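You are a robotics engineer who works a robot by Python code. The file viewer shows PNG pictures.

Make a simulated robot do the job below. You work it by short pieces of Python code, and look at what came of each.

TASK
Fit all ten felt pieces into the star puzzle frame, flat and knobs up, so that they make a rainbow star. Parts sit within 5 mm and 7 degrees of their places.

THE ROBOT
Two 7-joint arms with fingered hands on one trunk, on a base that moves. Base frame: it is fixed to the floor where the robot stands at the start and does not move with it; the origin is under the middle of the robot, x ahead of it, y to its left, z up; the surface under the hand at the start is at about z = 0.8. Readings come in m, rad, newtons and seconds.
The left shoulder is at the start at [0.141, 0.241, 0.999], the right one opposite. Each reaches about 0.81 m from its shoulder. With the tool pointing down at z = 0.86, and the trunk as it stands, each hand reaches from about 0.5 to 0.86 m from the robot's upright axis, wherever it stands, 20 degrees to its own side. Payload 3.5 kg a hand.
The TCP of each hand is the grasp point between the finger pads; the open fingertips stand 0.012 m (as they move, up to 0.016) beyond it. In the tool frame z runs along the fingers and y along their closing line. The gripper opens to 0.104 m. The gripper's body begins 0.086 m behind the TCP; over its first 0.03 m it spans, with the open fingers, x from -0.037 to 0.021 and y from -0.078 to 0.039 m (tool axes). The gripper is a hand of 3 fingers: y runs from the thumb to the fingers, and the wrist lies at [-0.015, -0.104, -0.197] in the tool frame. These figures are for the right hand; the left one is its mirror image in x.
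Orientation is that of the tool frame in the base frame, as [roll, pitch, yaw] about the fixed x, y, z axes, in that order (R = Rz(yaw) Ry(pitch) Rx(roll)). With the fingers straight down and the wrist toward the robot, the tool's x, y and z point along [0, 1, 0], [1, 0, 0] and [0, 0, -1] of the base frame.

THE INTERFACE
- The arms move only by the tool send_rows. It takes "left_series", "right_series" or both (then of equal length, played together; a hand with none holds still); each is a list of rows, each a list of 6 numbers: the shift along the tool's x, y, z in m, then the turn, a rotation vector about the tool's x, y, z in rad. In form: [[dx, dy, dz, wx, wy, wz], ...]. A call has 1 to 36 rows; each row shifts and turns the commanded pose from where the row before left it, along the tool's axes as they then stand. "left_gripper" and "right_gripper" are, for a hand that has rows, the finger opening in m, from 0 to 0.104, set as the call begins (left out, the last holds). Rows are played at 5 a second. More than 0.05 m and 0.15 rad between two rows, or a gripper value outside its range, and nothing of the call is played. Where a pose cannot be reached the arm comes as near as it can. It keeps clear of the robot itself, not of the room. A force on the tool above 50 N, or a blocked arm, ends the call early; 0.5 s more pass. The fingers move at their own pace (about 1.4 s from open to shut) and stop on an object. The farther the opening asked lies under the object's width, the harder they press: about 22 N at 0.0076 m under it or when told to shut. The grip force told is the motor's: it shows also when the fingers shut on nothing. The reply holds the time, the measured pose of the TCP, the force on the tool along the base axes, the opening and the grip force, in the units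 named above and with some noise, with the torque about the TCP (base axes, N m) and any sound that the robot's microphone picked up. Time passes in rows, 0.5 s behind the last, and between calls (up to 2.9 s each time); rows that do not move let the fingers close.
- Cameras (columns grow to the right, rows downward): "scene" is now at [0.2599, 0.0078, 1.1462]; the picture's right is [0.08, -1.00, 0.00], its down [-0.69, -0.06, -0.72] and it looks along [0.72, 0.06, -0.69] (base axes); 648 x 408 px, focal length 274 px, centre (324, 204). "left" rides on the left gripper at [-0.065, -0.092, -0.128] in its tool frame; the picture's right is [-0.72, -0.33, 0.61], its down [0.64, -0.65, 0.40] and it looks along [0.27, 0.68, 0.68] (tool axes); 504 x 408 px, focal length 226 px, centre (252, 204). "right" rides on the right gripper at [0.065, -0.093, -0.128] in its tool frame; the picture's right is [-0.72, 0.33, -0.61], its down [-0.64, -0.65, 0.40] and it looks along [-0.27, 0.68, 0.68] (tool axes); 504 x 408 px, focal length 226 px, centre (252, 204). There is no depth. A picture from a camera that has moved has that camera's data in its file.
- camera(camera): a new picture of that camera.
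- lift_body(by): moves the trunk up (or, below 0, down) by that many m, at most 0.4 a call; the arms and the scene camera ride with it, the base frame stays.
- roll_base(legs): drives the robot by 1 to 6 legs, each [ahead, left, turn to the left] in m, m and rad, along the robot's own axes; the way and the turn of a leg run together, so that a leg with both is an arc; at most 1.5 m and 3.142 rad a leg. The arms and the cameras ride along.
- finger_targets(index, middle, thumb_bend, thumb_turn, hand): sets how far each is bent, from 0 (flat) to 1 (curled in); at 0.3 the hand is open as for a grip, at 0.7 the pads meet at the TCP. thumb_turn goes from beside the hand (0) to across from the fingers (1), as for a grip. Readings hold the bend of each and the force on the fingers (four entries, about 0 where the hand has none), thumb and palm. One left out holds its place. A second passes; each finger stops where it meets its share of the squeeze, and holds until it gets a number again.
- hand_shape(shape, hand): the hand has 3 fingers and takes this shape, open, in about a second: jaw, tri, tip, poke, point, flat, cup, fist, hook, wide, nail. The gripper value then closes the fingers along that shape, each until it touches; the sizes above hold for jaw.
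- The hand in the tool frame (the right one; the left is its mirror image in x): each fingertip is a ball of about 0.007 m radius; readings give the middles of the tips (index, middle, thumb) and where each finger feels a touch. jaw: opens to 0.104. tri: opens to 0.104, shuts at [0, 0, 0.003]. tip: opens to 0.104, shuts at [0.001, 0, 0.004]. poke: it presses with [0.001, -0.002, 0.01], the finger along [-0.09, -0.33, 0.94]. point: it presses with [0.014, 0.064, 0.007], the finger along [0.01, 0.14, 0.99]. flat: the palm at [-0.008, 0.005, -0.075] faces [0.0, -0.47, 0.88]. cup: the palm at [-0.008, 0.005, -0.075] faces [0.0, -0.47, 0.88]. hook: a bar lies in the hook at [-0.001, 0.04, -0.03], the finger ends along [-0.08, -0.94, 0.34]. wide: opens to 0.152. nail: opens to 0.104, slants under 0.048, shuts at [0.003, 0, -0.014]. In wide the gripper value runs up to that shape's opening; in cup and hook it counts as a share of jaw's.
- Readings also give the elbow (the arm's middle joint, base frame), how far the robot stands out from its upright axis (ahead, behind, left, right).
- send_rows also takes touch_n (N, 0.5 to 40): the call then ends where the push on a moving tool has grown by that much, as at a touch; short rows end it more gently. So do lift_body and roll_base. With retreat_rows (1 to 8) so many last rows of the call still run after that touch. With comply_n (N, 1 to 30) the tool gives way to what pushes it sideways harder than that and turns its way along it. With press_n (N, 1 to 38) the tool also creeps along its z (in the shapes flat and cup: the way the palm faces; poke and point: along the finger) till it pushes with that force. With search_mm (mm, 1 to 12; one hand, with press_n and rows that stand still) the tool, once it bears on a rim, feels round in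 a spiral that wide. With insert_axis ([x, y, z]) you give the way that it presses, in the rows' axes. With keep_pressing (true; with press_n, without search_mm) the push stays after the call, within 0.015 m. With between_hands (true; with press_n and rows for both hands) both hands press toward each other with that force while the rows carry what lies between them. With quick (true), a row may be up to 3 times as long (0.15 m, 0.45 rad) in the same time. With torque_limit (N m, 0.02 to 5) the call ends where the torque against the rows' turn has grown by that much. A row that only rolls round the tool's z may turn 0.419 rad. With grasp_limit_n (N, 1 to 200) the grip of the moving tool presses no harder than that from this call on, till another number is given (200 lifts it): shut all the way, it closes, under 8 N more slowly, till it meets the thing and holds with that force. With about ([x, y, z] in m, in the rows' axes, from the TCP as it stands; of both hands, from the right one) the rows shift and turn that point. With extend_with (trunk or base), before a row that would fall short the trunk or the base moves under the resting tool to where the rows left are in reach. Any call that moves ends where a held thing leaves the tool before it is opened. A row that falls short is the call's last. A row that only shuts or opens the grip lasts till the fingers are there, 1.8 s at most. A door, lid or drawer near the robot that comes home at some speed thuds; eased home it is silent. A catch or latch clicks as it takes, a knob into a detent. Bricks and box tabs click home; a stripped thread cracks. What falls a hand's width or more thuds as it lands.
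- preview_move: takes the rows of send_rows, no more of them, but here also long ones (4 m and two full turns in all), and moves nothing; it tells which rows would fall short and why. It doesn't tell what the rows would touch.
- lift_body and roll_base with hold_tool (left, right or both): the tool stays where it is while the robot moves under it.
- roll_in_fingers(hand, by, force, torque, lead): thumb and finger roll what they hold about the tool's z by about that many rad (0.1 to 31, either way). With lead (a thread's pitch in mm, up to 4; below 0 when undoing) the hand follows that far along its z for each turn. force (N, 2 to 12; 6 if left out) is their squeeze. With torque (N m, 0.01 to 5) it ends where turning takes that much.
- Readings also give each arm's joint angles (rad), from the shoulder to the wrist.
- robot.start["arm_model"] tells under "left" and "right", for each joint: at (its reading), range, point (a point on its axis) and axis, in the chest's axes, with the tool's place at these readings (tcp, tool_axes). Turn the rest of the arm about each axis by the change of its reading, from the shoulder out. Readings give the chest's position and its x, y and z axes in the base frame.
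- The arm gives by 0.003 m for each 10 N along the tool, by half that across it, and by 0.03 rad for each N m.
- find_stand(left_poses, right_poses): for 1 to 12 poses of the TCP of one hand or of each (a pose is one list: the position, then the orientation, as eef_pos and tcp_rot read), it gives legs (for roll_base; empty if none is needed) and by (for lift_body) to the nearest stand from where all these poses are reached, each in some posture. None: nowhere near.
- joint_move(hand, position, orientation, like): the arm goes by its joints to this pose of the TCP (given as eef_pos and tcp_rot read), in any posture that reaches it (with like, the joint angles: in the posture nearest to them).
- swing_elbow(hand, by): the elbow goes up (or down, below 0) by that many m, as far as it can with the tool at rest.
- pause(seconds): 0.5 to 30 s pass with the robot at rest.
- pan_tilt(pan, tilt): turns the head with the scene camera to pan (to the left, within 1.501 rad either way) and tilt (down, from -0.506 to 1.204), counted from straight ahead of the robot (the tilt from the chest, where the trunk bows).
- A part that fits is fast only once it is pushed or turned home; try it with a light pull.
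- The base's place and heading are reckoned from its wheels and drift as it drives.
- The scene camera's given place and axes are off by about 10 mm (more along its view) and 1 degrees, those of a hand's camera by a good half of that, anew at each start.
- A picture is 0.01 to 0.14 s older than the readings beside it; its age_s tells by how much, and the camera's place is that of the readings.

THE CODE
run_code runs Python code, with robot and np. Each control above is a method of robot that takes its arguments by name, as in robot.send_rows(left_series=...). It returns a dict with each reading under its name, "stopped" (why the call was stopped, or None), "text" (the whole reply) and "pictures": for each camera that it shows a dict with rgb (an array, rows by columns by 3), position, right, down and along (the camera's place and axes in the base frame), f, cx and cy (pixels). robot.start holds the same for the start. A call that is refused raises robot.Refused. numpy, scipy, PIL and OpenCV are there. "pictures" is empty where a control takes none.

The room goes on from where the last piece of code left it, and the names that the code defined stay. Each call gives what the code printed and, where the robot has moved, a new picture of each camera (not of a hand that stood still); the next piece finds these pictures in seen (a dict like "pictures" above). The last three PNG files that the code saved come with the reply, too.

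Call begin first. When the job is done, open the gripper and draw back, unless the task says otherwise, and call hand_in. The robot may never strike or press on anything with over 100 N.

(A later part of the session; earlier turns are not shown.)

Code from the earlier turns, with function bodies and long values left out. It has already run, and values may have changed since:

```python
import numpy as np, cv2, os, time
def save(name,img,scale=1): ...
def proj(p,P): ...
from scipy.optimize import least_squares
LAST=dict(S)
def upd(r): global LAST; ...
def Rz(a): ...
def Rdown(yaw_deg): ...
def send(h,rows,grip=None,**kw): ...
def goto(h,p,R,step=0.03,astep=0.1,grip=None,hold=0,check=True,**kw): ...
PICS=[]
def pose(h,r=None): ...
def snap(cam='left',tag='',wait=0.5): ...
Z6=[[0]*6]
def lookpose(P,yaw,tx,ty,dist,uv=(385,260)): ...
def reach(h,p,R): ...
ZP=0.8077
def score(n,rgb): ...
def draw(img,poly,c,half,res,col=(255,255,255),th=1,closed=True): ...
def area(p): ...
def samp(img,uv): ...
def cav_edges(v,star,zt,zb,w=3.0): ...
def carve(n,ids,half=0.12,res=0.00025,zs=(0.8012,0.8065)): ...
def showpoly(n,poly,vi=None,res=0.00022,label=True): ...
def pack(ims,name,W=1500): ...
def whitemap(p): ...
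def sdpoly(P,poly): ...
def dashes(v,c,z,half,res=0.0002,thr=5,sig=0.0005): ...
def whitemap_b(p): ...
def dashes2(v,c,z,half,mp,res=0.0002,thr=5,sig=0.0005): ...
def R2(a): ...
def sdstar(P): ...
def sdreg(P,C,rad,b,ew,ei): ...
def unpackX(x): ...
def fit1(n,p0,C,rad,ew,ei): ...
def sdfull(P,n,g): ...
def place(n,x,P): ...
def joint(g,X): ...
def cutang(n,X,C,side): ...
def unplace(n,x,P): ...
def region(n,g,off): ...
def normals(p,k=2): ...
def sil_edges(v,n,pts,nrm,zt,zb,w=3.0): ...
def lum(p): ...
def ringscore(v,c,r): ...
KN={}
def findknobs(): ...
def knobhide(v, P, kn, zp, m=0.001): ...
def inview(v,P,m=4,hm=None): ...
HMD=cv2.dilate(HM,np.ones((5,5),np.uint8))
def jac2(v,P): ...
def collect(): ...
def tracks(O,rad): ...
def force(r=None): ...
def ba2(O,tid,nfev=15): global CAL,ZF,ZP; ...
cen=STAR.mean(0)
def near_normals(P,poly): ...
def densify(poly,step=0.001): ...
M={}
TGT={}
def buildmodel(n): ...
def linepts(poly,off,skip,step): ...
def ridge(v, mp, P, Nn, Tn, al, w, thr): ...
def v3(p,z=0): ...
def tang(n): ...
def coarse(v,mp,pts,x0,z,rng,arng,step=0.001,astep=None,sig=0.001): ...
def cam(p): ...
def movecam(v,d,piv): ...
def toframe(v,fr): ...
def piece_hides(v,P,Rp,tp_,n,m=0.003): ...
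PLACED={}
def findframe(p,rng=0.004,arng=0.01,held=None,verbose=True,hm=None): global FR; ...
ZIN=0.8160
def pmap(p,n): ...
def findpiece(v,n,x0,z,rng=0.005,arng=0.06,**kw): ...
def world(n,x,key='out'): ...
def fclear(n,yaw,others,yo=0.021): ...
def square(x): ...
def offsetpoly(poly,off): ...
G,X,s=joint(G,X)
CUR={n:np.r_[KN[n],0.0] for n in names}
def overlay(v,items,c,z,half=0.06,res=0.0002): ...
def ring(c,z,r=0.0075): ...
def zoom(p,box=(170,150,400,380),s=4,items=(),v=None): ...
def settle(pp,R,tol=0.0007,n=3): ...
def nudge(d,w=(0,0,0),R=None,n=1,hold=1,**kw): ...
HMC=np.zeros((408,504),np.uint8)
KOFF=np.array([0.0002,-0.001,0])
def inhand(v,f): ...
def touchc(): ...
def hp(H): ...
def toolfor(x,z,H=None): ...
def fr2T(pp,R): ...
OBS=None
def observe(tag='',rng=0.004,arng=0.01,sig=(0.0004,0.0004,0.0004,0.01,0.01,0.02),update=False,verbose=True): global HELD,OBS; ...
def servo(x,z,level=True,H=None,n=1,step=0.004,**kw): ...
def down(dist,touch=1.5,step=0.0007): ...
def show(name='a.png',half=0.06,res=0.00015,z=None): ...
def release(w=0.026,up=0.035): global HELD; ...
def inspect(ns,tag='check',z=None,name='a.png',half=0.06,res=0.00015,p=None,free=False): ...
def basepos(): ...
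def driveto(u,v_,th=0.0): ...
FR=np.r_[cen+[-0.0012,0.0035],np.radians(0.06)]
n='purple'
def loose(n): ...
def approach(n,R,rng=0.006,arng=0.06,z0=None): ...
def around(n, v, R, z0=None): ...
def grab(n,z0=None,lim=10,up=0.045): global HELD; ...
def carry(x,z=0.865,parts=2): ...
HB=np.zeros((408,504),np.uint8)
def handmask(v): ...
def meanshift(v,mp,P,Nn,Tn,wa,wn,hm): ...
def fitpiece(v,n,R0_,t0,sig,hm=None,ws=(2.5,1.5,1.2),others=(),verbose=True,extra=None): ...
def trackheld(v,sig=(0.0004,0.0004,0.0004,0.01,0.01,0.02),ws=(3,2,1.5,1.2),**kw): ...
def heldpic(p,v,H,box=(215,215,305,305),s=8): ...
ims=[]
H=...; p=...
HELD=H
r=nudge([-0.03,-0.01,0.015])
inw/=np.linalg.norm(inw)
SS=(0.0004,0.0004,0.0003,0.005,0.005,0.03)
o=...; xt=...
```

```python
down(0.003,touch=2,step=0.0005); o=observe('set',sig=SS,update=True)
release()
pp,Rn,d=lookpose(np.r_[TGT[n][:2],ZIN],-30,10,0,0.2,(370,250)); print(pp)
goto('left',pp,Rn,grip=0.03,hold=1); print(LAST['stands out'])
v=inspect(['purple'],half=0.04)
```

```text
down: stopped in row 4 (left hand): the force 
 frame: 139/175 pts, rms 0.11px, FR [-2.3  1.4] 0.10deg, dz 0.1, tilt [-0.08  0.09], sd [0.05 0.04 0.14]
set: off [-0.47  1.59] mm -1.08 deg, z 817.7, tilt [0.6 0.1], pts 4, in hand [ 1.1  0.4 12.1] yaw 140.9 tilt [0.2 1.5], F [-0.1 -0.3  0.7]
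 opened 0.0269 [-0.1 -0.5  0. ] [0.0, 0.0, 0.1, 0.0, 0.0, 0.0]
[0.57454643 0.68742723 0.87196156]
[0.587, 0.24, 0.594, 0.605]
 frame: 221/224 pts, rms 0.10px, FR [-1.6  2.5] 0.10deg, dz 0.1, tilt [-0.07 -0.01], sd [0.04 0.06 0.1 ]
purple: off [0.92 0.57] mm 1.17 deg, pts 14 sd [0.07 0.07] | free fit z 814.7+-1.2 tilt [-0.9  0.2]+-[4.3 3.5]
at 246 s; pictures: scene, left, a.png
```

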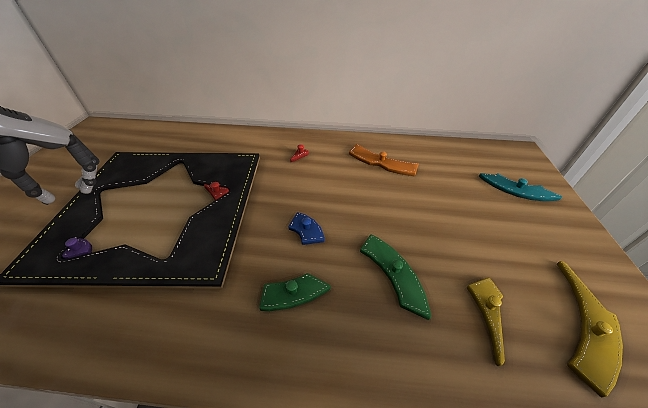

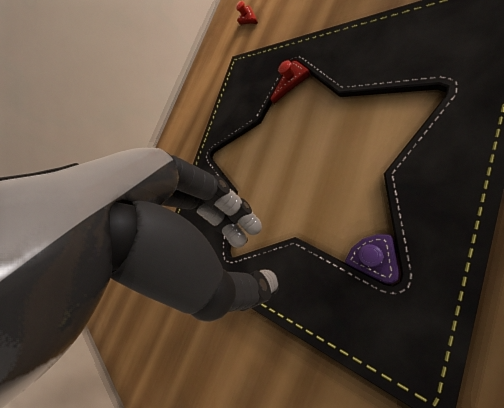

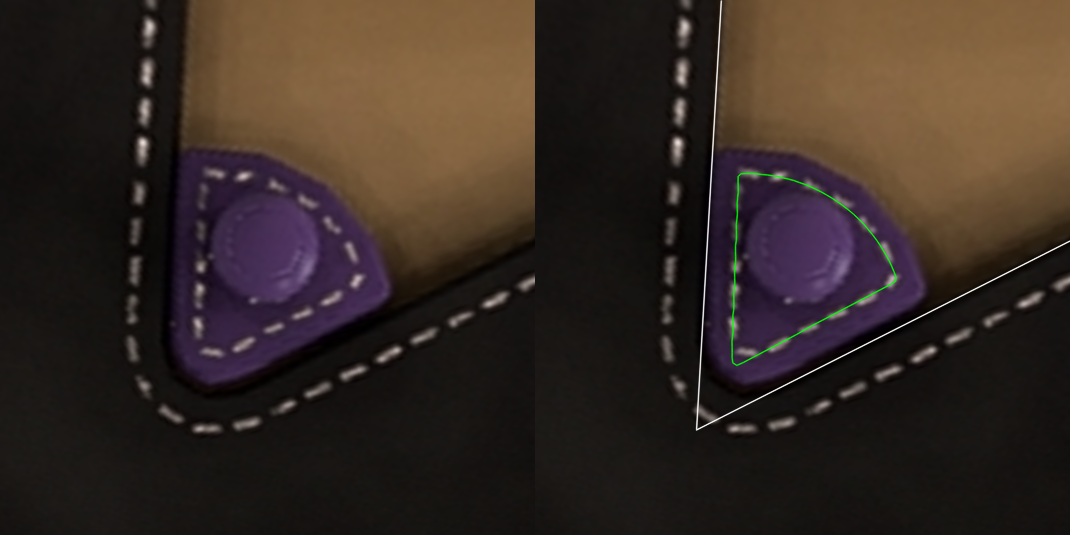

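```python
def grab(n,z0=None,lim=10,up=0.045,box=(170,150,420,400),s=3):
    global HELD
    z0=z0 or ZP
    r=send('left',Z6*12,grip=0.0,grasp_limit_n=lim)
    p=snap(tag=n+' grip',wait=1.0); v=cam(p); tc=touchc(); print(' width',LAST['left_width'],'force',LAST['left_grasp_force'],'touch',tc,LAST['left_finger forces'],'F',force().round(1))
    ko=np.r_[tc[:2],0] if isinstance(tc,np.ndarray) and tc.shape==(6,) else KOFF
    x0=np.r_[(v['tp']+v['tR']@ko)[:2],CUR[n][2]]; hm=handmask(v)
    P=v3(M[n]['p']@R2(x0[2]).T+x0[:2],z0); vis=inview(v,P,hm=hm)&~knobhide(v,P,x0[:2],z0)
    if vis.sum()>10: x0,_=coarse(v,pmap(v,n),M[n]['p'][vis],x0,z0,0.002,0.2,step=0.0007,sig=0.0008)
    f=fitpiece(v,n,Rz(x0[2]),np.r_[x0[:2],z0],[0.001,0.001,0.0007,0.01,0.01,0.08],hm=hm,ws=(3,2,1.5,1.2))
    if f is None: f=dict(R=Rz(x0[2]),t=np.r_[x0[:2],z0])
    HELD=(n,*inhand(v,f)); print(' ',hp(HELD)); PLACED.pop(n,None)
    a=heldpic(p,v,HELD,box,s)
    if up:
        nudge([0,0,up],n=int(up/0.006),hold=2)
        p=snap(tag=n+' up'); v=cam(p); f,H=trackheld(v,(0.0005,0.0005,0.0005,0.03,0.03,0.04)); print(' ',hp(H),touchc()); HELD=H
        a=np.hstack([a,heldpic(p,v,H,box,s)])
    save('a.png',a)
def radial(n):
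    d=TGT[n][:2]-G[:2]; return d/np.linalg.norm(d)
n='blue'; CUR[n]=loose(n); R=Rdown(40)
p,v,f=approach(n,R); p,v,f=around(n,v,R)
grab(n,box=(190,170,370,350),s=4)
if carry(TGT[n]+np.r_[radial(n)*0.006,0],0.852,2):
    o=observe('hover',0.006,sig=(0.0005,0.0005,0.0004,0.02,0.02,0.05),update=True)
```

```text
blue: 20+19/20 pts, rms 0.08/0.25px, at [598.6 320.1 808.2] yaw 0.1 tilt [0. 0.] sd [0.06 0.07 0.01] [0.01 0.01 0.17]
 blue: 12+11/12 pts, rms 0.09/0.41px, at [598.2 321.4 808.2] yaw -0.2 tilt [-0. -0.] sd [0.1  0.08 0.01] [0.01 0.01 0.26]
 knob off centre (tool axes, mm) [-0.3 -1.  14.5] F [ 0.5  0.2 -0.1] [0.0, 0.1, 0.0, 0.1, 0.1, 0.0]
 width 0.007 force 6.5 touch [-0.0002  0.001   0.007   0.0038  0.0029  0.0035] [3.2, 3.0, 0.0, 0.0, 5.7, 0.0] F [-0.1 -0.   0. ]
 blue: 14+14/14 pts, rms 0.08/0.38px, at [600.5 324.2 808.9] yaw 0.9 tilt [0.4 0. ] sd [0.11 0.32 0.52] [0.5  0.5  0.31]
  in hand [ 0.5  1.5 13.8] yaw 128.9 tilt [-0.5  0.6]
 blue: 14+14/14 pts, rms 0.07/0.34px, at [600.2 322.9 853. ] yaw 1.3 tilt [ 1.4 -0.2] sd [0.13 0.26 0.39] [0.81 0.83 0.36]
  in hand [ 0.5  1.3 13.5] yaw 128.5 tilt [-1.3  1.2] [0.0003 0.0011 0.0063 0.0038 0.0035 0.003 ]
 yaw [40. 49.]
 stands [0.56, 0.24, 0.493, 0.605] elbow [0.41 0.68 1.1 ]
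 stands [0.526, 0.24, 0.593, 0.605] elbow [0.28 0.78 1.04]
 frame: 180/180 pts, rms 0.10px, FR [-0.3  2.4] 0.08deg, dz -0.9, tilt [ 0.08 -0.05], sd [0.05 0.07 0.09]
hover: off [ 1.15 -2.58] mm 1.65 deg, z 852.5, tilt [ 0.  -0.9], pts 15, in hand [ 0.4  1.1 13.4] yaw 126.9 tilt [-1.4  0.7], F [-0.4 -0.3  0.6]
at 264 s; pictures: scene, left, a.png
```

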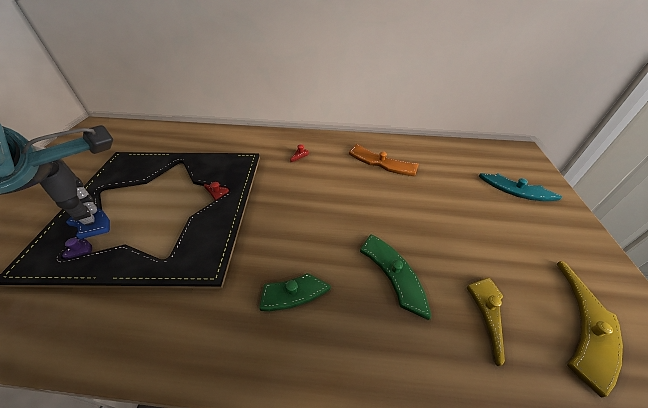

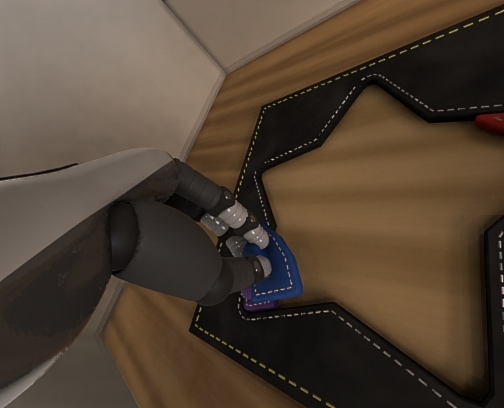

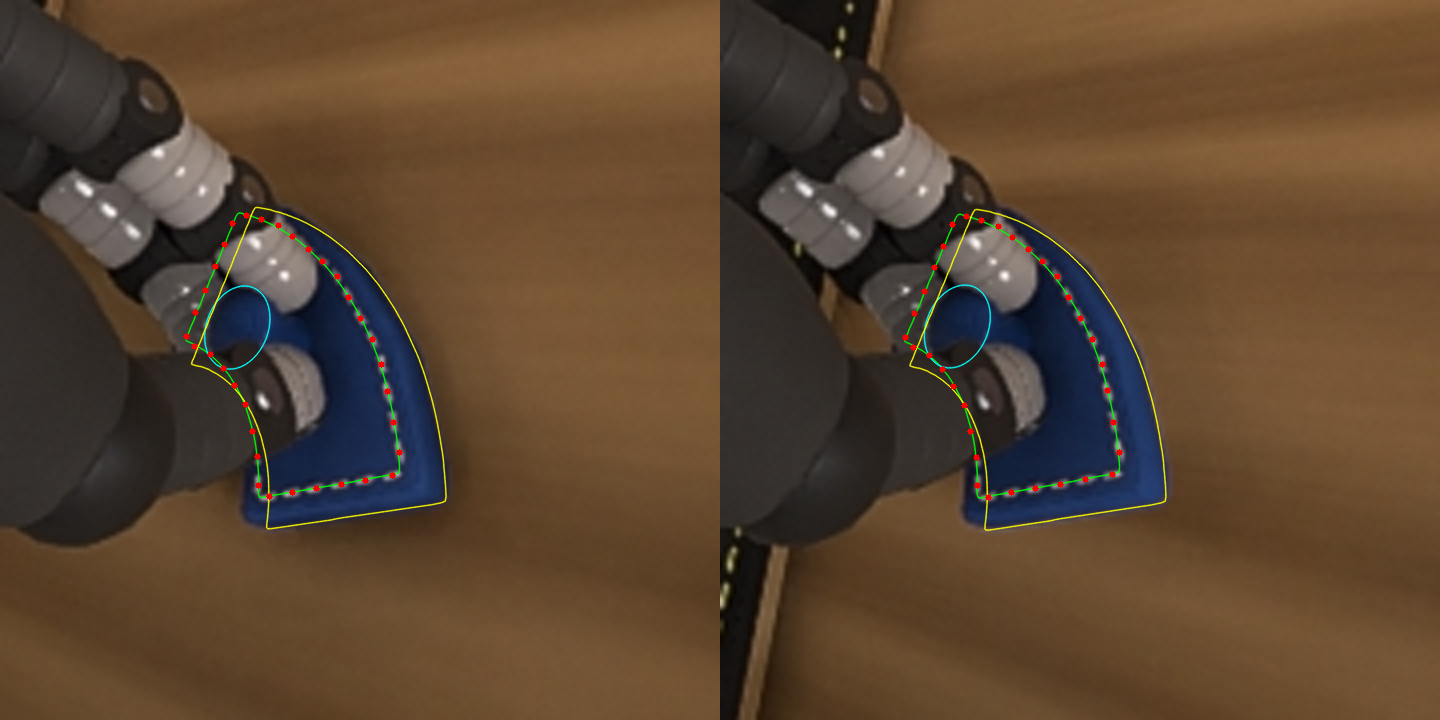

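```python
def observe(tag='',rng=0.004,arng=0.01,sig=(0.0004,0.0004,0.0004,0.01,0.01,0.03),update=True,verbose=False,floor=False):
    global OBS,HELD
    p=snap(tag=HELD[0]+' '+tag); v=findframe(p,rng,arng,held=HELD,hm=HMC,verbose=verbose)
    if floor:
        sig=(0.0015,0.0015,0.0015,sig[3],sig[4],sig[5])
        f,H=trackheld(v,sig,verbose=False,extra=lambda R,t:[(t[2]-ZIN)/0.0002,R[0,2]/0.004,R[1,2]/0.004])
    else: f,H=trackheld(v,sig,verbose=False)
    if update: HELD=H
    R=v['tR']@H[1]; t=v['tp']+v['tR']@H[2]; x=np.r_[t[:2],np.arctan2(R[1,0],R[0,0])]
    e=x-TGT[H[0]]; e[2]=(e[2]+np.pi)%(2*np.pi)-np.pi; rd=radial(H[0])
    print(f"{tag}: off {(e[:2]*1000).round(2)} (radial {e[:2]@rd*1000:.2f}, along {e[:2]@[-rd[1],rd[0]]*1000:.2f}) {np.degrees(e[2]):.2f} deg, z {t[2]*1000:.1f}, tilt {np.degrees(R[:2,2]).round(1)}, pts {f['n']} rms {f['rms']:.2f}, {hp(H)}, F {force().round(1)} grip {LAST['left_grasp_force']}, frame {v['nframe']} {((FR[:2]-cen)*1000).round(1)} {np.degrees(FR[2]):.2f}")
    OBS=dict(v=v,p=p,H=H,R=R,t=t,x=x,e=e); return OBS
def lower(xt,level=True):
    servo(xt,0.8275,level=level); o=observe('low')
    if np.linalg.norm(o['x'][:2]-xt[:2])>0.001 or abs((o['x'][2]-xt[2]+np.pi)%(2*np.pi)-np.pi)>0.008: servo(xt,0.827,level=False); o=observe('low')
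    down(0.014,touch=2); o=observe('touch')
    if o['t'][2]<0.8178: o=observe('floor',floor=True)
    return o
def slide(xt,z=None,touch=2.5,tag='slid'):
    servo(xt,z or ZIN+0.0008,level=False,step=0.001,touch_n=touch); return observe(tag)
o=lower(TGT[n]+np.r_[radial(n)*0.006,0])
if o['t'][2]<0.817:
    o=slide(TGT[n]+np.r_[radial(n)*0.0015,0])
    o=slide(TGT[n]-np.r_[radial(n)*0.0006,0])
show(half=0.06)
```

```text
low: off [ 6.53 -3.28] (radial 7.25, along 0.91) 0.15 deg, z 828.5, tilt [-0.1  0.5], pts 15 rms 0.07, in hand [ 0.4  1.1 13.2] yaw 126.9 tilt [-1.3  0.7], F [0.7 0.3 0. ] grip 9.9, frame 170 [-1.2  2.7] -0.02
low: off [ 5.46 -3.42] (radial 6.44, along 0.20) 0.20 deg, z 826.5, tilt [-0.1  0.5], pts 15 rms 0.07, in hand [ 0.3  1.  13.2] yaw 126.8 tilt [-1.4  0.7], F [-0.1  0.4  0.3] grip 10.0, frame 168 [-1.8  2.9] -0.03
 down: stopped in row 19 (left hand): the force
touch: off [ 5.41 -3.95] (radial 6.69, along -0.28) -0.78 deg, z 816.4, tilt [-0.1  0.4], pts 15 rms 0.05, in hand [ 0.2  1.  13. ] yaw 127.8 tilt [-1.4  0.7], F [1.1 0.2 1.3] grip 8.9, frame 162 [-1.3  3.3] -0.00
floor: off [ 5.42 -3.72] (radial 6.57, along -0.08) -0.83 deg, z 816.1, tilt [-0.   0.1], pts 15 rms 0.06, in hand [ 0.4  1.1 13.3] yaw 127.9 tilt [-1.7  0.5], F [0.1 0.1 0. ] grip 8.8, frame 161 [-1.3  3.4] -0.01
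slid: off [ 1.78 -0.92] (radial 1.99, along 0.23) 1.42 deg, z 816.1, tilt [0.  0.2], pts 15 rms 0.07, in hand [ 0.4  1.1 13.1] yaw 126.1 tilt [-1.6  0.5], F [-0.2 -0.6  0.9] grip 9.5, frame 164 [-2.3  2.2] 0.06
slid: off [-0.92  0.42] (radial -0.99, along -0.16) 0.39 deg, z 817.0, tilt [-0.1  0.3], pts 15 rms 0.07, in hand [ 0.3  1.1 13.1] yaw 125.9 tilt [-1.5  0.6], F [ 0.8 -0.1  0. ] grip 9.5, frame 168 [-1.5  2.1] -0.00
at 276 s; pictures: scene, left, a.png
```

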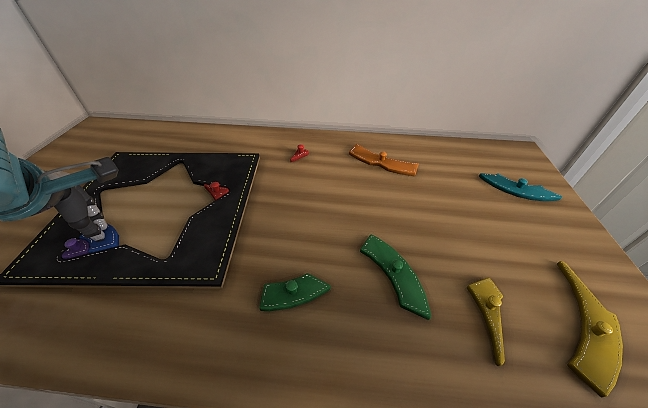

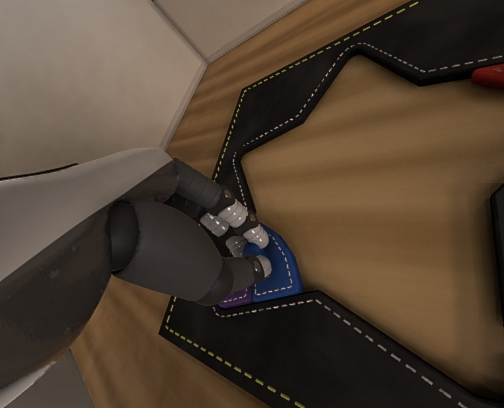

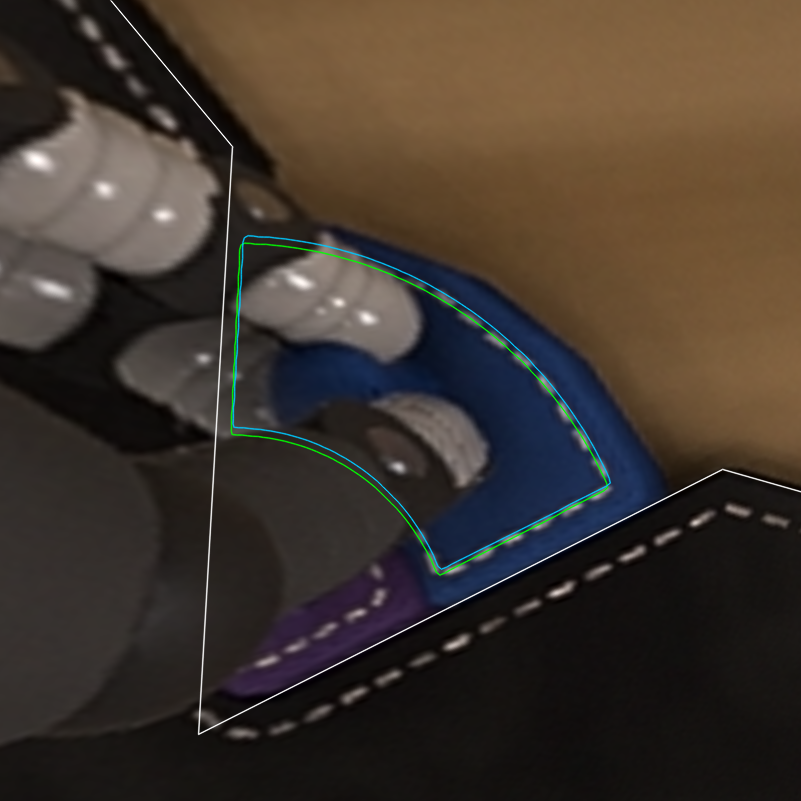

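```python
down(0.0015,touch=1.5,step=0.0005); o=observe('set')
release(w=0.024)
pp,Rn,d=lookpose(np.r_[TGT[n][:2],ZIN],30,10,0,0.2,(370,250))
goto('left',pp,Rn,grip=0.03,hold=1)
v=inspect(['purple','blue'],half=0.055)
for y in(-40,-30,-20): print(y,reach('left',np.r_[loose('red1')[:2],0.865],Rdown(y))[0],reach('left',np.r_[TGT['red1'][:2],0.86],Rdown(y+84))[0])
```

```text
down: no touch
set: off [-0.89  0.2 ] (radial -0.85, along -0.33) 0.15 deg, z 816.5, tilt [-0.   0.2], pts 15 rms 0.06, in hand [ 0.2  1.  13. ] yaw 126.2 tilt [-1.6  0.6], F [ 0.5  0.1 -0.6] grip 7.3, frame 168 [-2.1  2.5] -0.00
 opened 0.0243 [-0.5 -0.1  1.1] [0.0, 0.5, 0.0, 0.0, 0.6, 0.0]
 frame: 180/180 pts, rms 0.08px, FR [-1.5  2.3] -0.01deg, dz 0.0, tilt [-0.04 -0.07], sd [0.06 0.07 0.1 ]
purple: off [-0.36  0.78] mm 1.31 deg, pts 11 sd [0.07 0.09] | free fit z 815.3+-1.2 tilt [-2.  -0.7]+-[3.3 2.7]
blue: off [0.3  0.79] mm 0.07 deg, pts 34 sd [0.04 0.04] | free fit z 816.3+-0.4 tilt [1.5 0.1]+-[1.1 1.2]
-40 True True
-30 True True
-20 True True
at 283 s; pictures: scene, left, a.png
```

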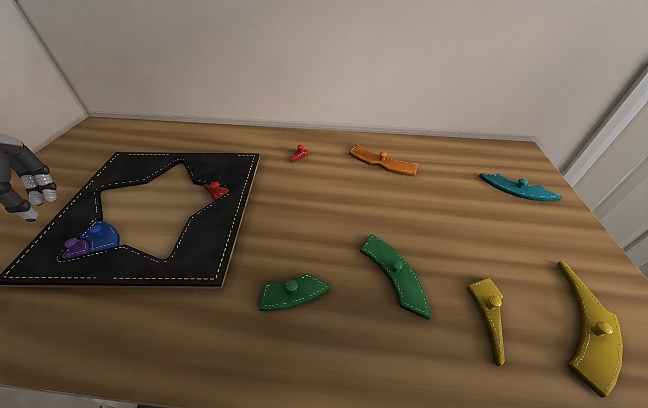

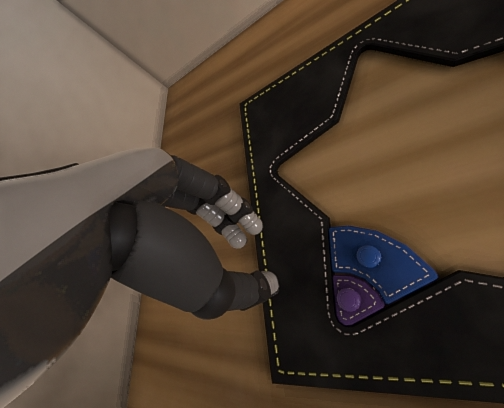

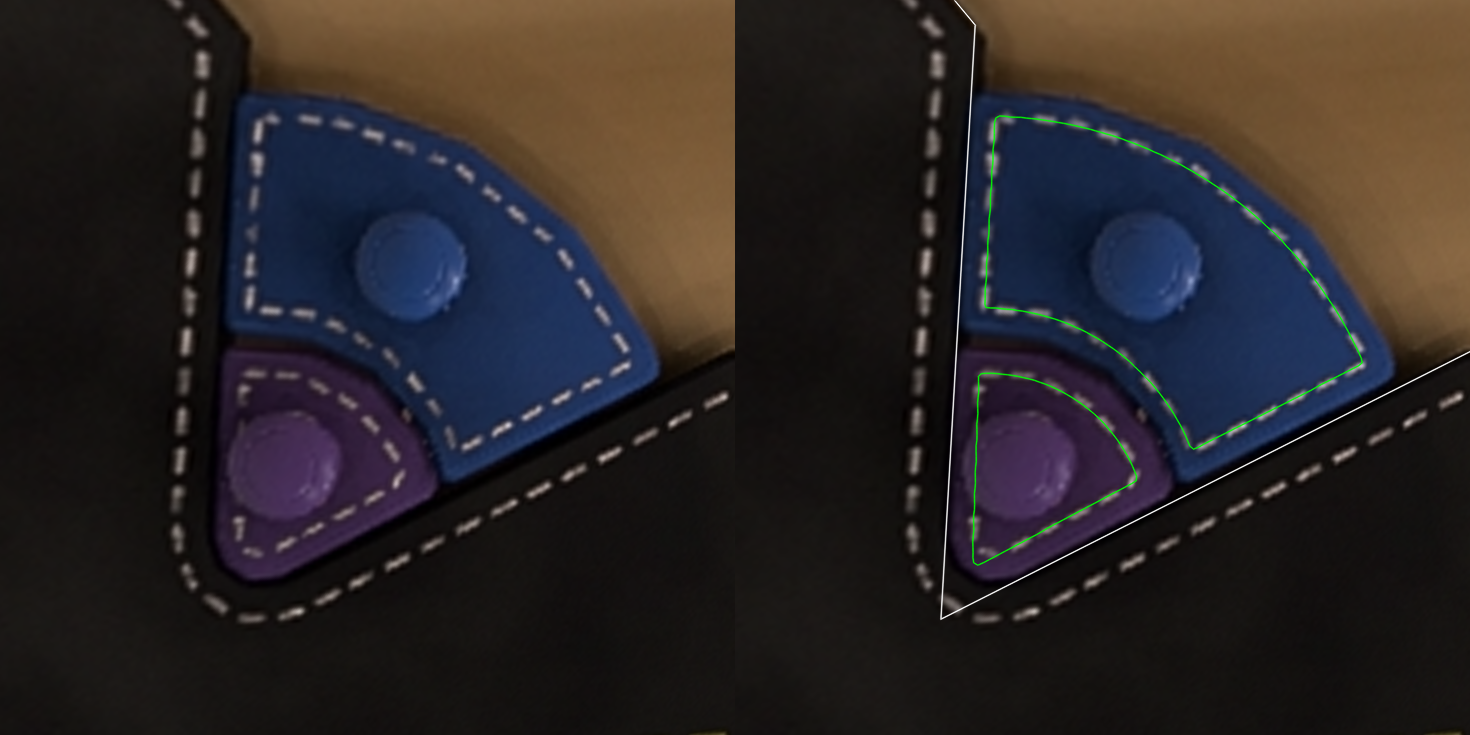

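```python
n='red1'; CUR[n]=loose(n); R=Rdown(-25)
p,v,f=approach(n,R); p,v,f=around(n,v,R)
grab(n,box=(205,200,325,320),s=6)
inw=(cen-TGT[n][:2]); inw/=np.linalg.norm(inw)
if carry(TGT[n]+np.r_[inw*0.007,0],0.856,2):
    o=observe('hover',0.006,sig=(0.0005,0.0005,0.0004,0.02,0.02,0.05)); save('b.png',heldpic(o['p'],o['v'],o['H'],(205,200,325,320),6))
```

```text
red1: 10+8/10 pts, rms 0.14/0.22px, at [813.7 366.7 808.2] yaw 0.2 tilt [-0.  0.] sd [0.12 0.14 0.01] [0.01 0.01 0.47]
 red1: 4+2/4 pts, rms 0.09/0.11px, at [813.1 365.6 808.2] yaw 0.8 tilt [-0.  0.] sd [0.29 0.23 0.01] [0.01 0.01 1.17]
 knob off centre (tool axes, mm) [-1.3  0.7 12.3] F [-0.4  0.5 -0.1] [0.1, 0.0, 0.1, 0.1, 0.1, 0.0]
 width 0.006 force 10.0 touch [-0.0007 -0.0003  0.0073  0.0036  0.0064  0.0036] [6.5, 5.9, 0.0, 0.0, 10.0, 0.0] F [ 0.  -0.4  0.4]
 red1: 6+3/6 pts, rms 0.18/0.43px, at [813.5 365.9 808.1] yaw 0.1 tilt [ 0. -0.] sd [0.46 0.26 0.62] [0.57 0.57 0.64]
  in hand [-0.6 -0.1 12.7] yaw 65.0 tilt [0.1 0. ]
 red1: 5+4/5 pts, rms 0.17/0.48px, at [815.4 364.9 853.9] yaw 0.3 tilt [0.9 0.2] sd [0.34 0.26 0.42] [1.53 1.51 0.99]
  in hand [-0.8  0.4 12.4] yaw 64.7 tilt [0.6 0.7] [-0.0008  0.      0.0068  0.0055  0.0043  0.0035]
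 yaw [-25.  58.]
 stands [0.757, 0.24, 0.462, 0.605] elbow [0.44 0.64 1.09]
 stands [0.703, 0.24, 0.495, 0.605] elbow [0.42 0.68 1.1 ]
hover: off [-7.68 -1.79] (radial -7.00, along -3.64) -1.63 deg, z 857.3, tilt [-0.1 -0.4], pts 6 rms 0.16, in hand [-0.7 -0.1 12.6] yaw 66.2 tilt [0.5 0.5], F [-0.4  0.1  0. ] grip 9.7, frame 91 [-0.2  1.8] 0.20
at 303 s; pictures: scene, left, a.png, b.png
```

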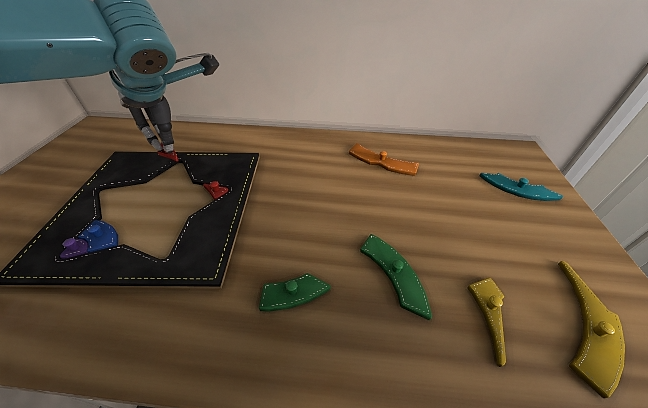

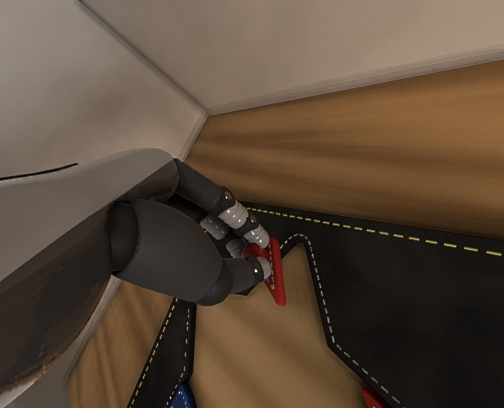

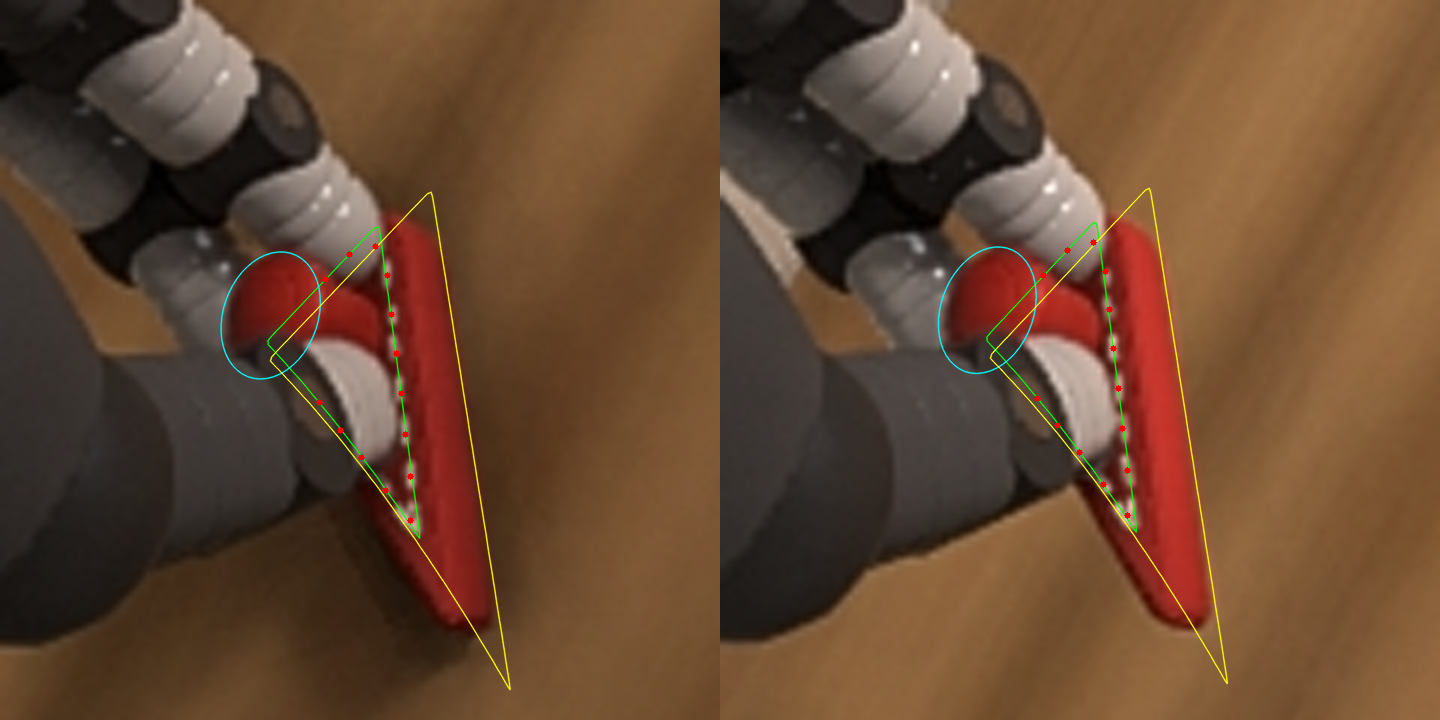

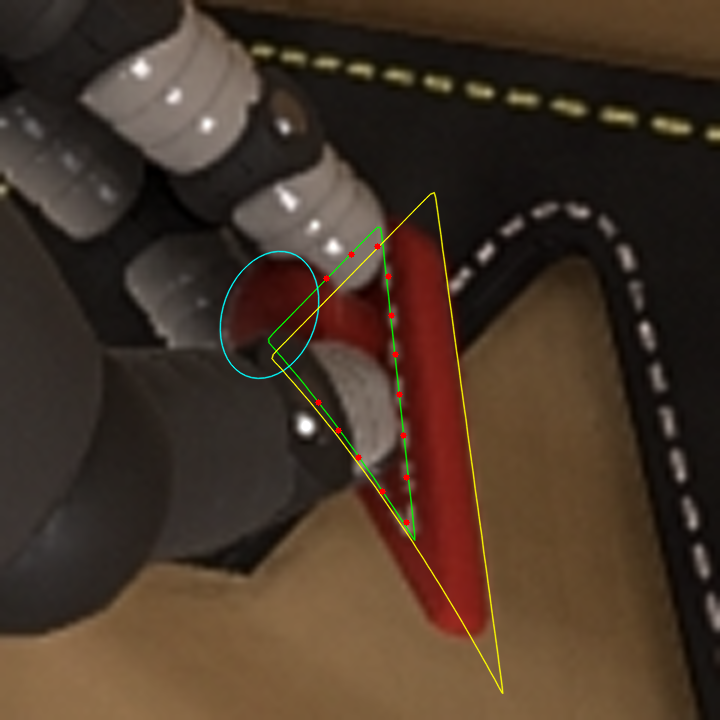

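```python
o=lower(TGT[n]+np.r_[inw*0.006,0],level=False)
if o['t'][2]<0.817:
    o=slide(TGT[n]+np.r_[inw*0.0015,0])
    o=slide(TGT[n]-np.r_[inw*0.0008,0])
show(half=0.05)
```

```text
low: off [-5.8  -1.58] (radial -5.23, along -2.97) -0.07 deg, z 827.1, tilt [ 0.  -0.4], pts 6 rms 0.13, in hand [-0.6 -0.  12.6] yaw 66.1 tilt [0.5 0.6], F [ 2.2 -0.   0.9] grip 9.3, frame 89 [-0.8  3. ] -0.05
low: off [-5.77 -0.47] (radial -5.47, along -1.88) -0.17 deg, z 827.2, tilt [-0.  -0.4], pts 5 rms 0.15, in hand [-0.7  0.1 12.5] yaw 66.2 tilt [0.5 0.6], F [-0.6 -0.6  0.2] grip 10.3, frame 87 [-1.1  2.3] 0.08
 down: stopped in row 19 (left hand): the force
touch: off [-5.8  -0.65] (radial -5.46, along -2.07) 0.08 deg, z 817.2, tilt [ 0.  -0.3], pts 6 rms 0.18, in hand [-0.6  0.  12.5] yaw 65.9 tilt [0.5 0.6], F [-0.2  0.4  0.1] grip 10.2, frame 85 [-0.8  2.3] 0.02
floor: off [-6.24 -0.1 ] (radial -6.02, along -1.64) 0.48 deg, z 816.0, tilt [ 0. -0.], pts 6 rms 0.21, in hand [ 0.   0.3 13.7] yaw 65.5 tilt [0.6 0.8], F [-0.1  0.2  0.3] grip 10.3, frame 85 [-0.8  2.4] 0.03
slid: off [-1.28  0.58] (radial -1.38, along 0.25) 1.72 deg, z 817.2, tilt [-0.  -0.1], pts 6 rms 0.14, in hand [-0.3  0.3 13.8] yaw 64.3 tilt [0.6 0.7], F [0.9 0.1 0.1] grip 10.3, frame 83 [-1.7  2.7] -0.01
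slid: off [ 0.   -0.56] (radial 0.14, along -0.54) 0.79 deg, z 816.2, tilt [-0.1 -0.2], pts 6 rms 0.15, in hand [-0.4  0.4 13.8] yaw 63.3 tilt [0.6 0.7], F [-0.6  1.   0.3] grip 10.4, frame 80 [-1.1  2.2] -0.01
at 315 s; pictures: scene, left, a.png
```

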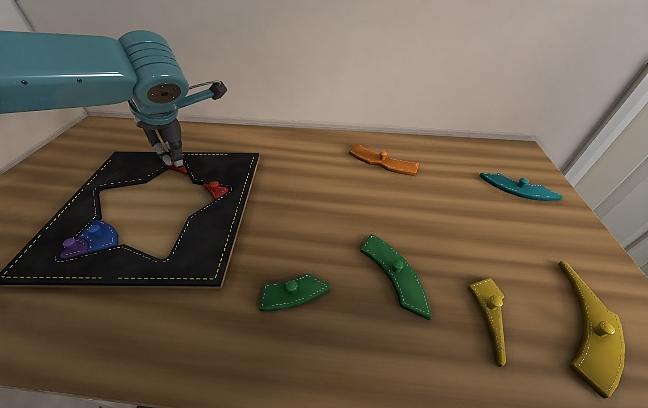

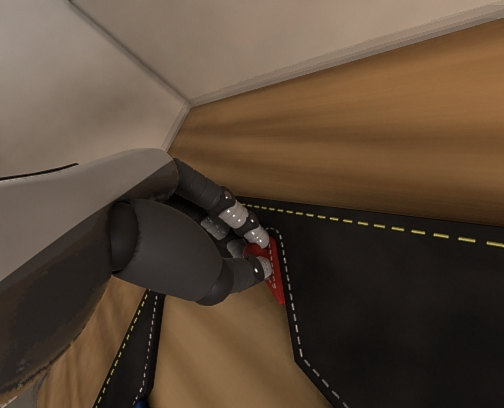

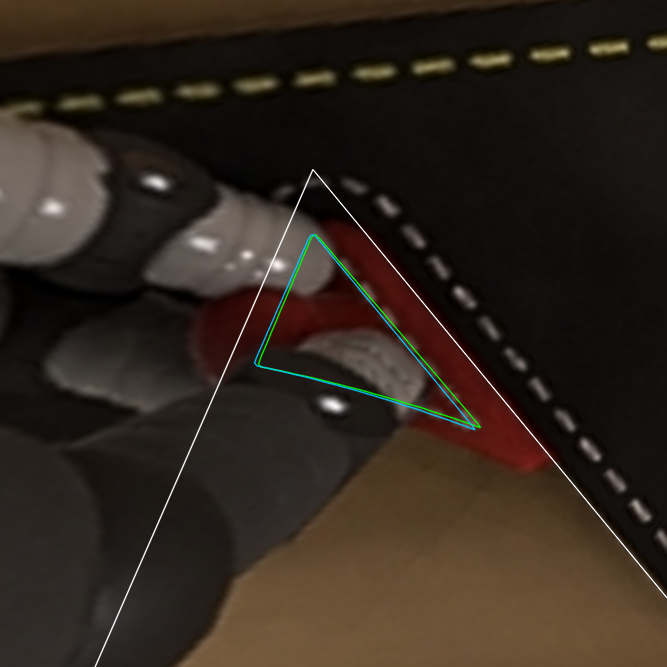

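```python
o=slide(TGT[n]-np.r_[inw*0.0008,0],z=0.8164)
release(w=0.024)
pp,Rn,d=lookpose(np.r_[0.705,0.57,ZIN],45,8,0,0.2,(375,245))
goto('left',pp,Rn,grip=0.03,hold=1,check=False)
v=inspect(['red1','red2'],half=0.09,res=0.00022)
```

```text
slid: off [0.73 0.21] (radial 0.66, along 0.39) -1.38 deg, z 816.4, tilt [ 0.1 -0.1], pts 6 rms 0.15, in hand [-0.3  0.4 13.8] yaw 64.5 tilt [0.6 0.8], F [-3.6  1.3 -0.7] grip 10.0, frame 78 [-0.8  2.6] 0.05
 opened 0.0229 [ 0.8 -0.1  0.8] [0.0, 0.0, 0.1, 0.0, 0.2, 0.1]
 frame: 98/98 pts, rms 0.07px, FR [-1.3  1.7] -0.16deg, dz 0.4, tilt [-0.03 -0.08], sd [0.11 0.11 0.13]
red1: off [ 0.2  -0.19] mm 0.77 deg, pts 12 sd [0.12 0.11] | free fit z 817.7+-2.5 tilt [0.6 1.3]+-[3.5 3.1]
red2: off [-0.22 -0.3 ] mm 1.07 deg, pts 3 sd [0.52 0.27] | free fit z 817.4+-4.2 tilt [0.3 0. ]+-[5.7 5.6]
at 322 s; pictures: scene, left, a.png
```

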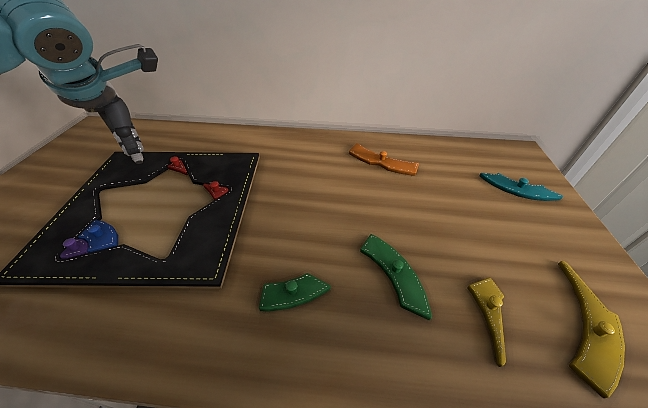

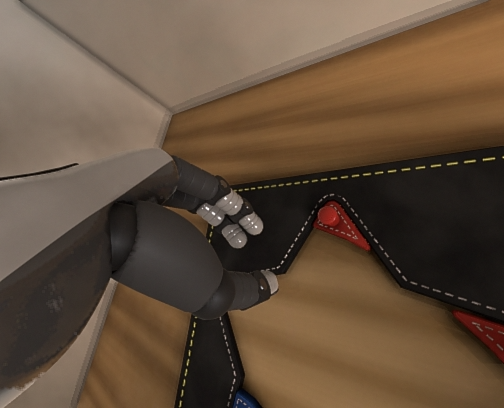

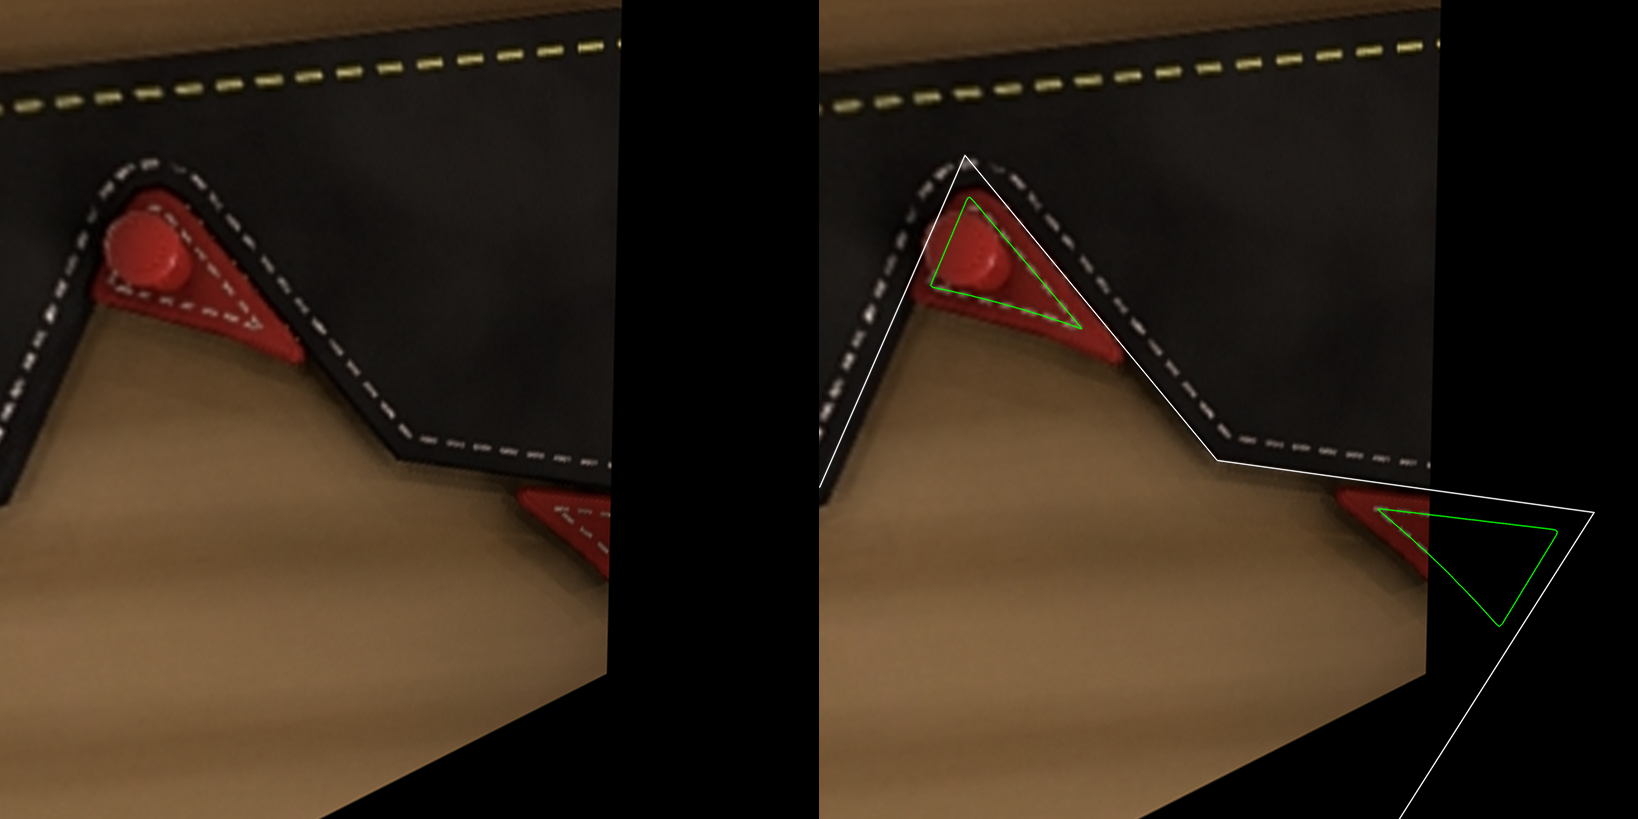

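```python
goto('left',np.array([0.66,0.50,0.92]),Rdown(10),check=False)
for y in(105,115,125): print('place',y,reach('left',np.r_[TGT['orange'][:2],0.87],Rdown(y))[0])
driveto(0.065,-0.02)
n='orange'; CUR[n]=loose(n)
for y in(-50,-60,-70): print('pick',y,reach('left',np.r_[CUR[n][:2],0.865],Rdown(y)))
upd(robot.pan_tilt(pan=-1.3,tilt=0.5)); p=snap('scene'); save('a.png',p['rgb'],1.5); upd(robot.pan_tilt(pan=0.3,tilt=0.8)); None
```

```text
place 105 True
place 115 True
place 125 True
base [0.0586, -0.0289, -0.261] None stands [0.667, 0.24, 0.526, 0.605]
[ 0.0642 -0.012   0.0125]
pick -50 (True, 'every row is in reach')
pick -60 (True, 'every row is in reach')
pick -70 (True, 'every row is in reach')
at 331 s; pictures: scene, right, left, a.png
```

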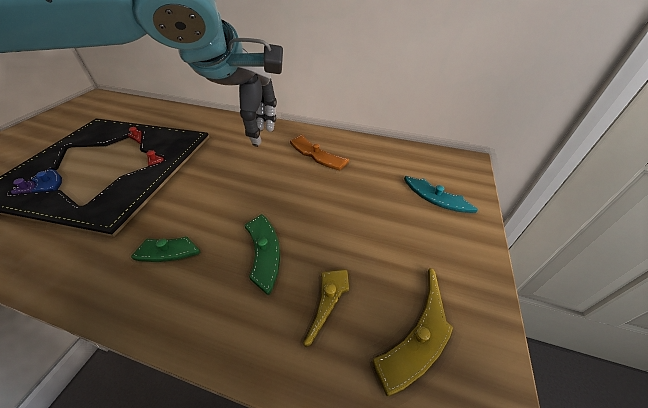

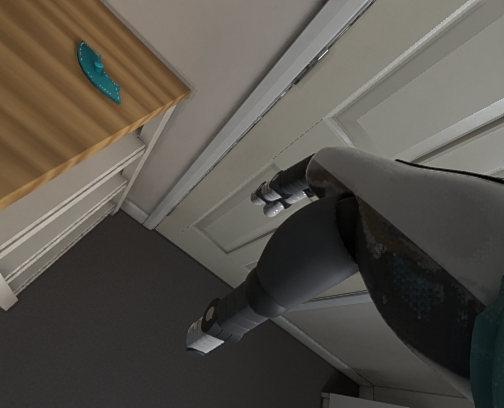

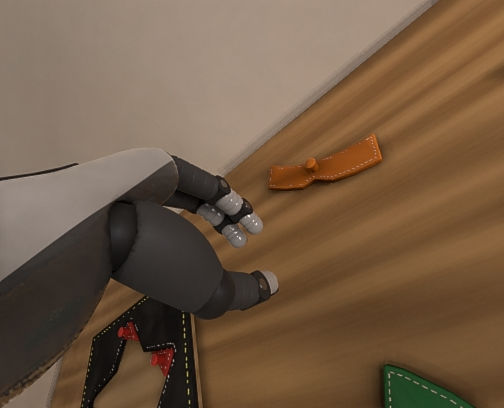

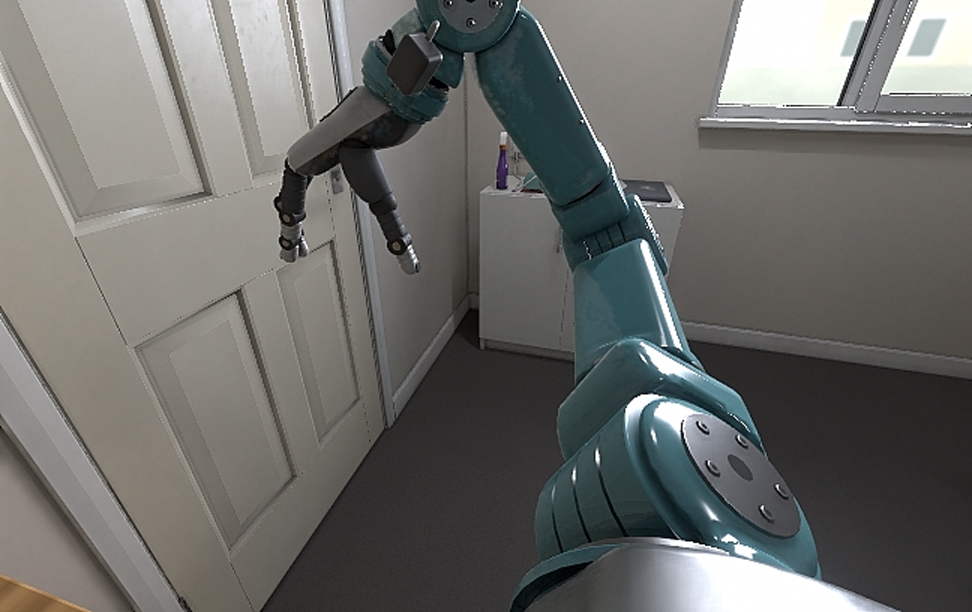

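```python
R=Rdown(-62)
p=snap(tag='orange far'); f=findpiece(cam(p),n,CUR[n],ZP,0.014,0.04); CUR[n]=f['x']
p,v,f=approach(n,R); p,v,f=around(n,v,R); print(LAST['stands out'])
grab(n,box=(150,130,430,408),s=2.6,lim=12,up=0.04)
```

```text
orange: 45+42/68 pts, rms 0.21/0.31px, at [804.1 187.9 808.2] yaw 0.4 tilt [ 0. -0.] sd [0.09 0.08 0.01] [0.01 0.01 0.1 ]
 orange: 56+55/59 pts, rms 0.15/0.45px, at [804.5 187.3 808.2] yaw 0.2 tilt [ 0. -0.] sd [0.04 0.05 0.01] [0.01 0.01 0.05]
 orange: 40+38/44 pts, rms 0.19/0.39px, at [805.3 187.1 808.2] yaw 0.3 tilt [0. 0.] sd [0.05 0.06 0.01] [0.01 0.01 0.05]
 knob off centre (tool axes, mm) [-1.   1.9 13.9] F [-1.2  0.5  0.2] [0.0, 0.0, 0.1, 0.1, 0.0, 0.0]
[0.781, 0.24, 0.392, 0.605]
 width 0.0024 force 8.3 touch [0.0009 0.001  0.0067 0.0044 0.004  0.0037] [5.3, 3.8, 0.0, 0.1, 8.3, 0.0] F [ 0.1 -0.2  0.1]
 orange: 52+50/57 pts, rms 0.13/0.46px, at [806.8 186.8 807.8] yaw 0.5 tilt [ 0.2 -0.3] sd [0.11 0.07 0.14] [0.14 0.18 0.11]
  in hand [ 0.5  1.8 14.4] yaw 27.3 tilt [0.3 0.1]
 orange: 47+44/56 pts, rms 0.11/0.42px, at [807.  186.6 847.8] yaw 0.6 tilt [-2.1 -1.7] sd [0.12 0.07 0.15] [0.16 0.2  0.12]
  in hand [ 1.   1.4 14.4] yaw 27.2 tilt [-2.3  0.1] [0.0009 0.0015 0.0068 0.0054 0.0031 0.0034]
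at 345 s; pictures: scene, left, a.png
```

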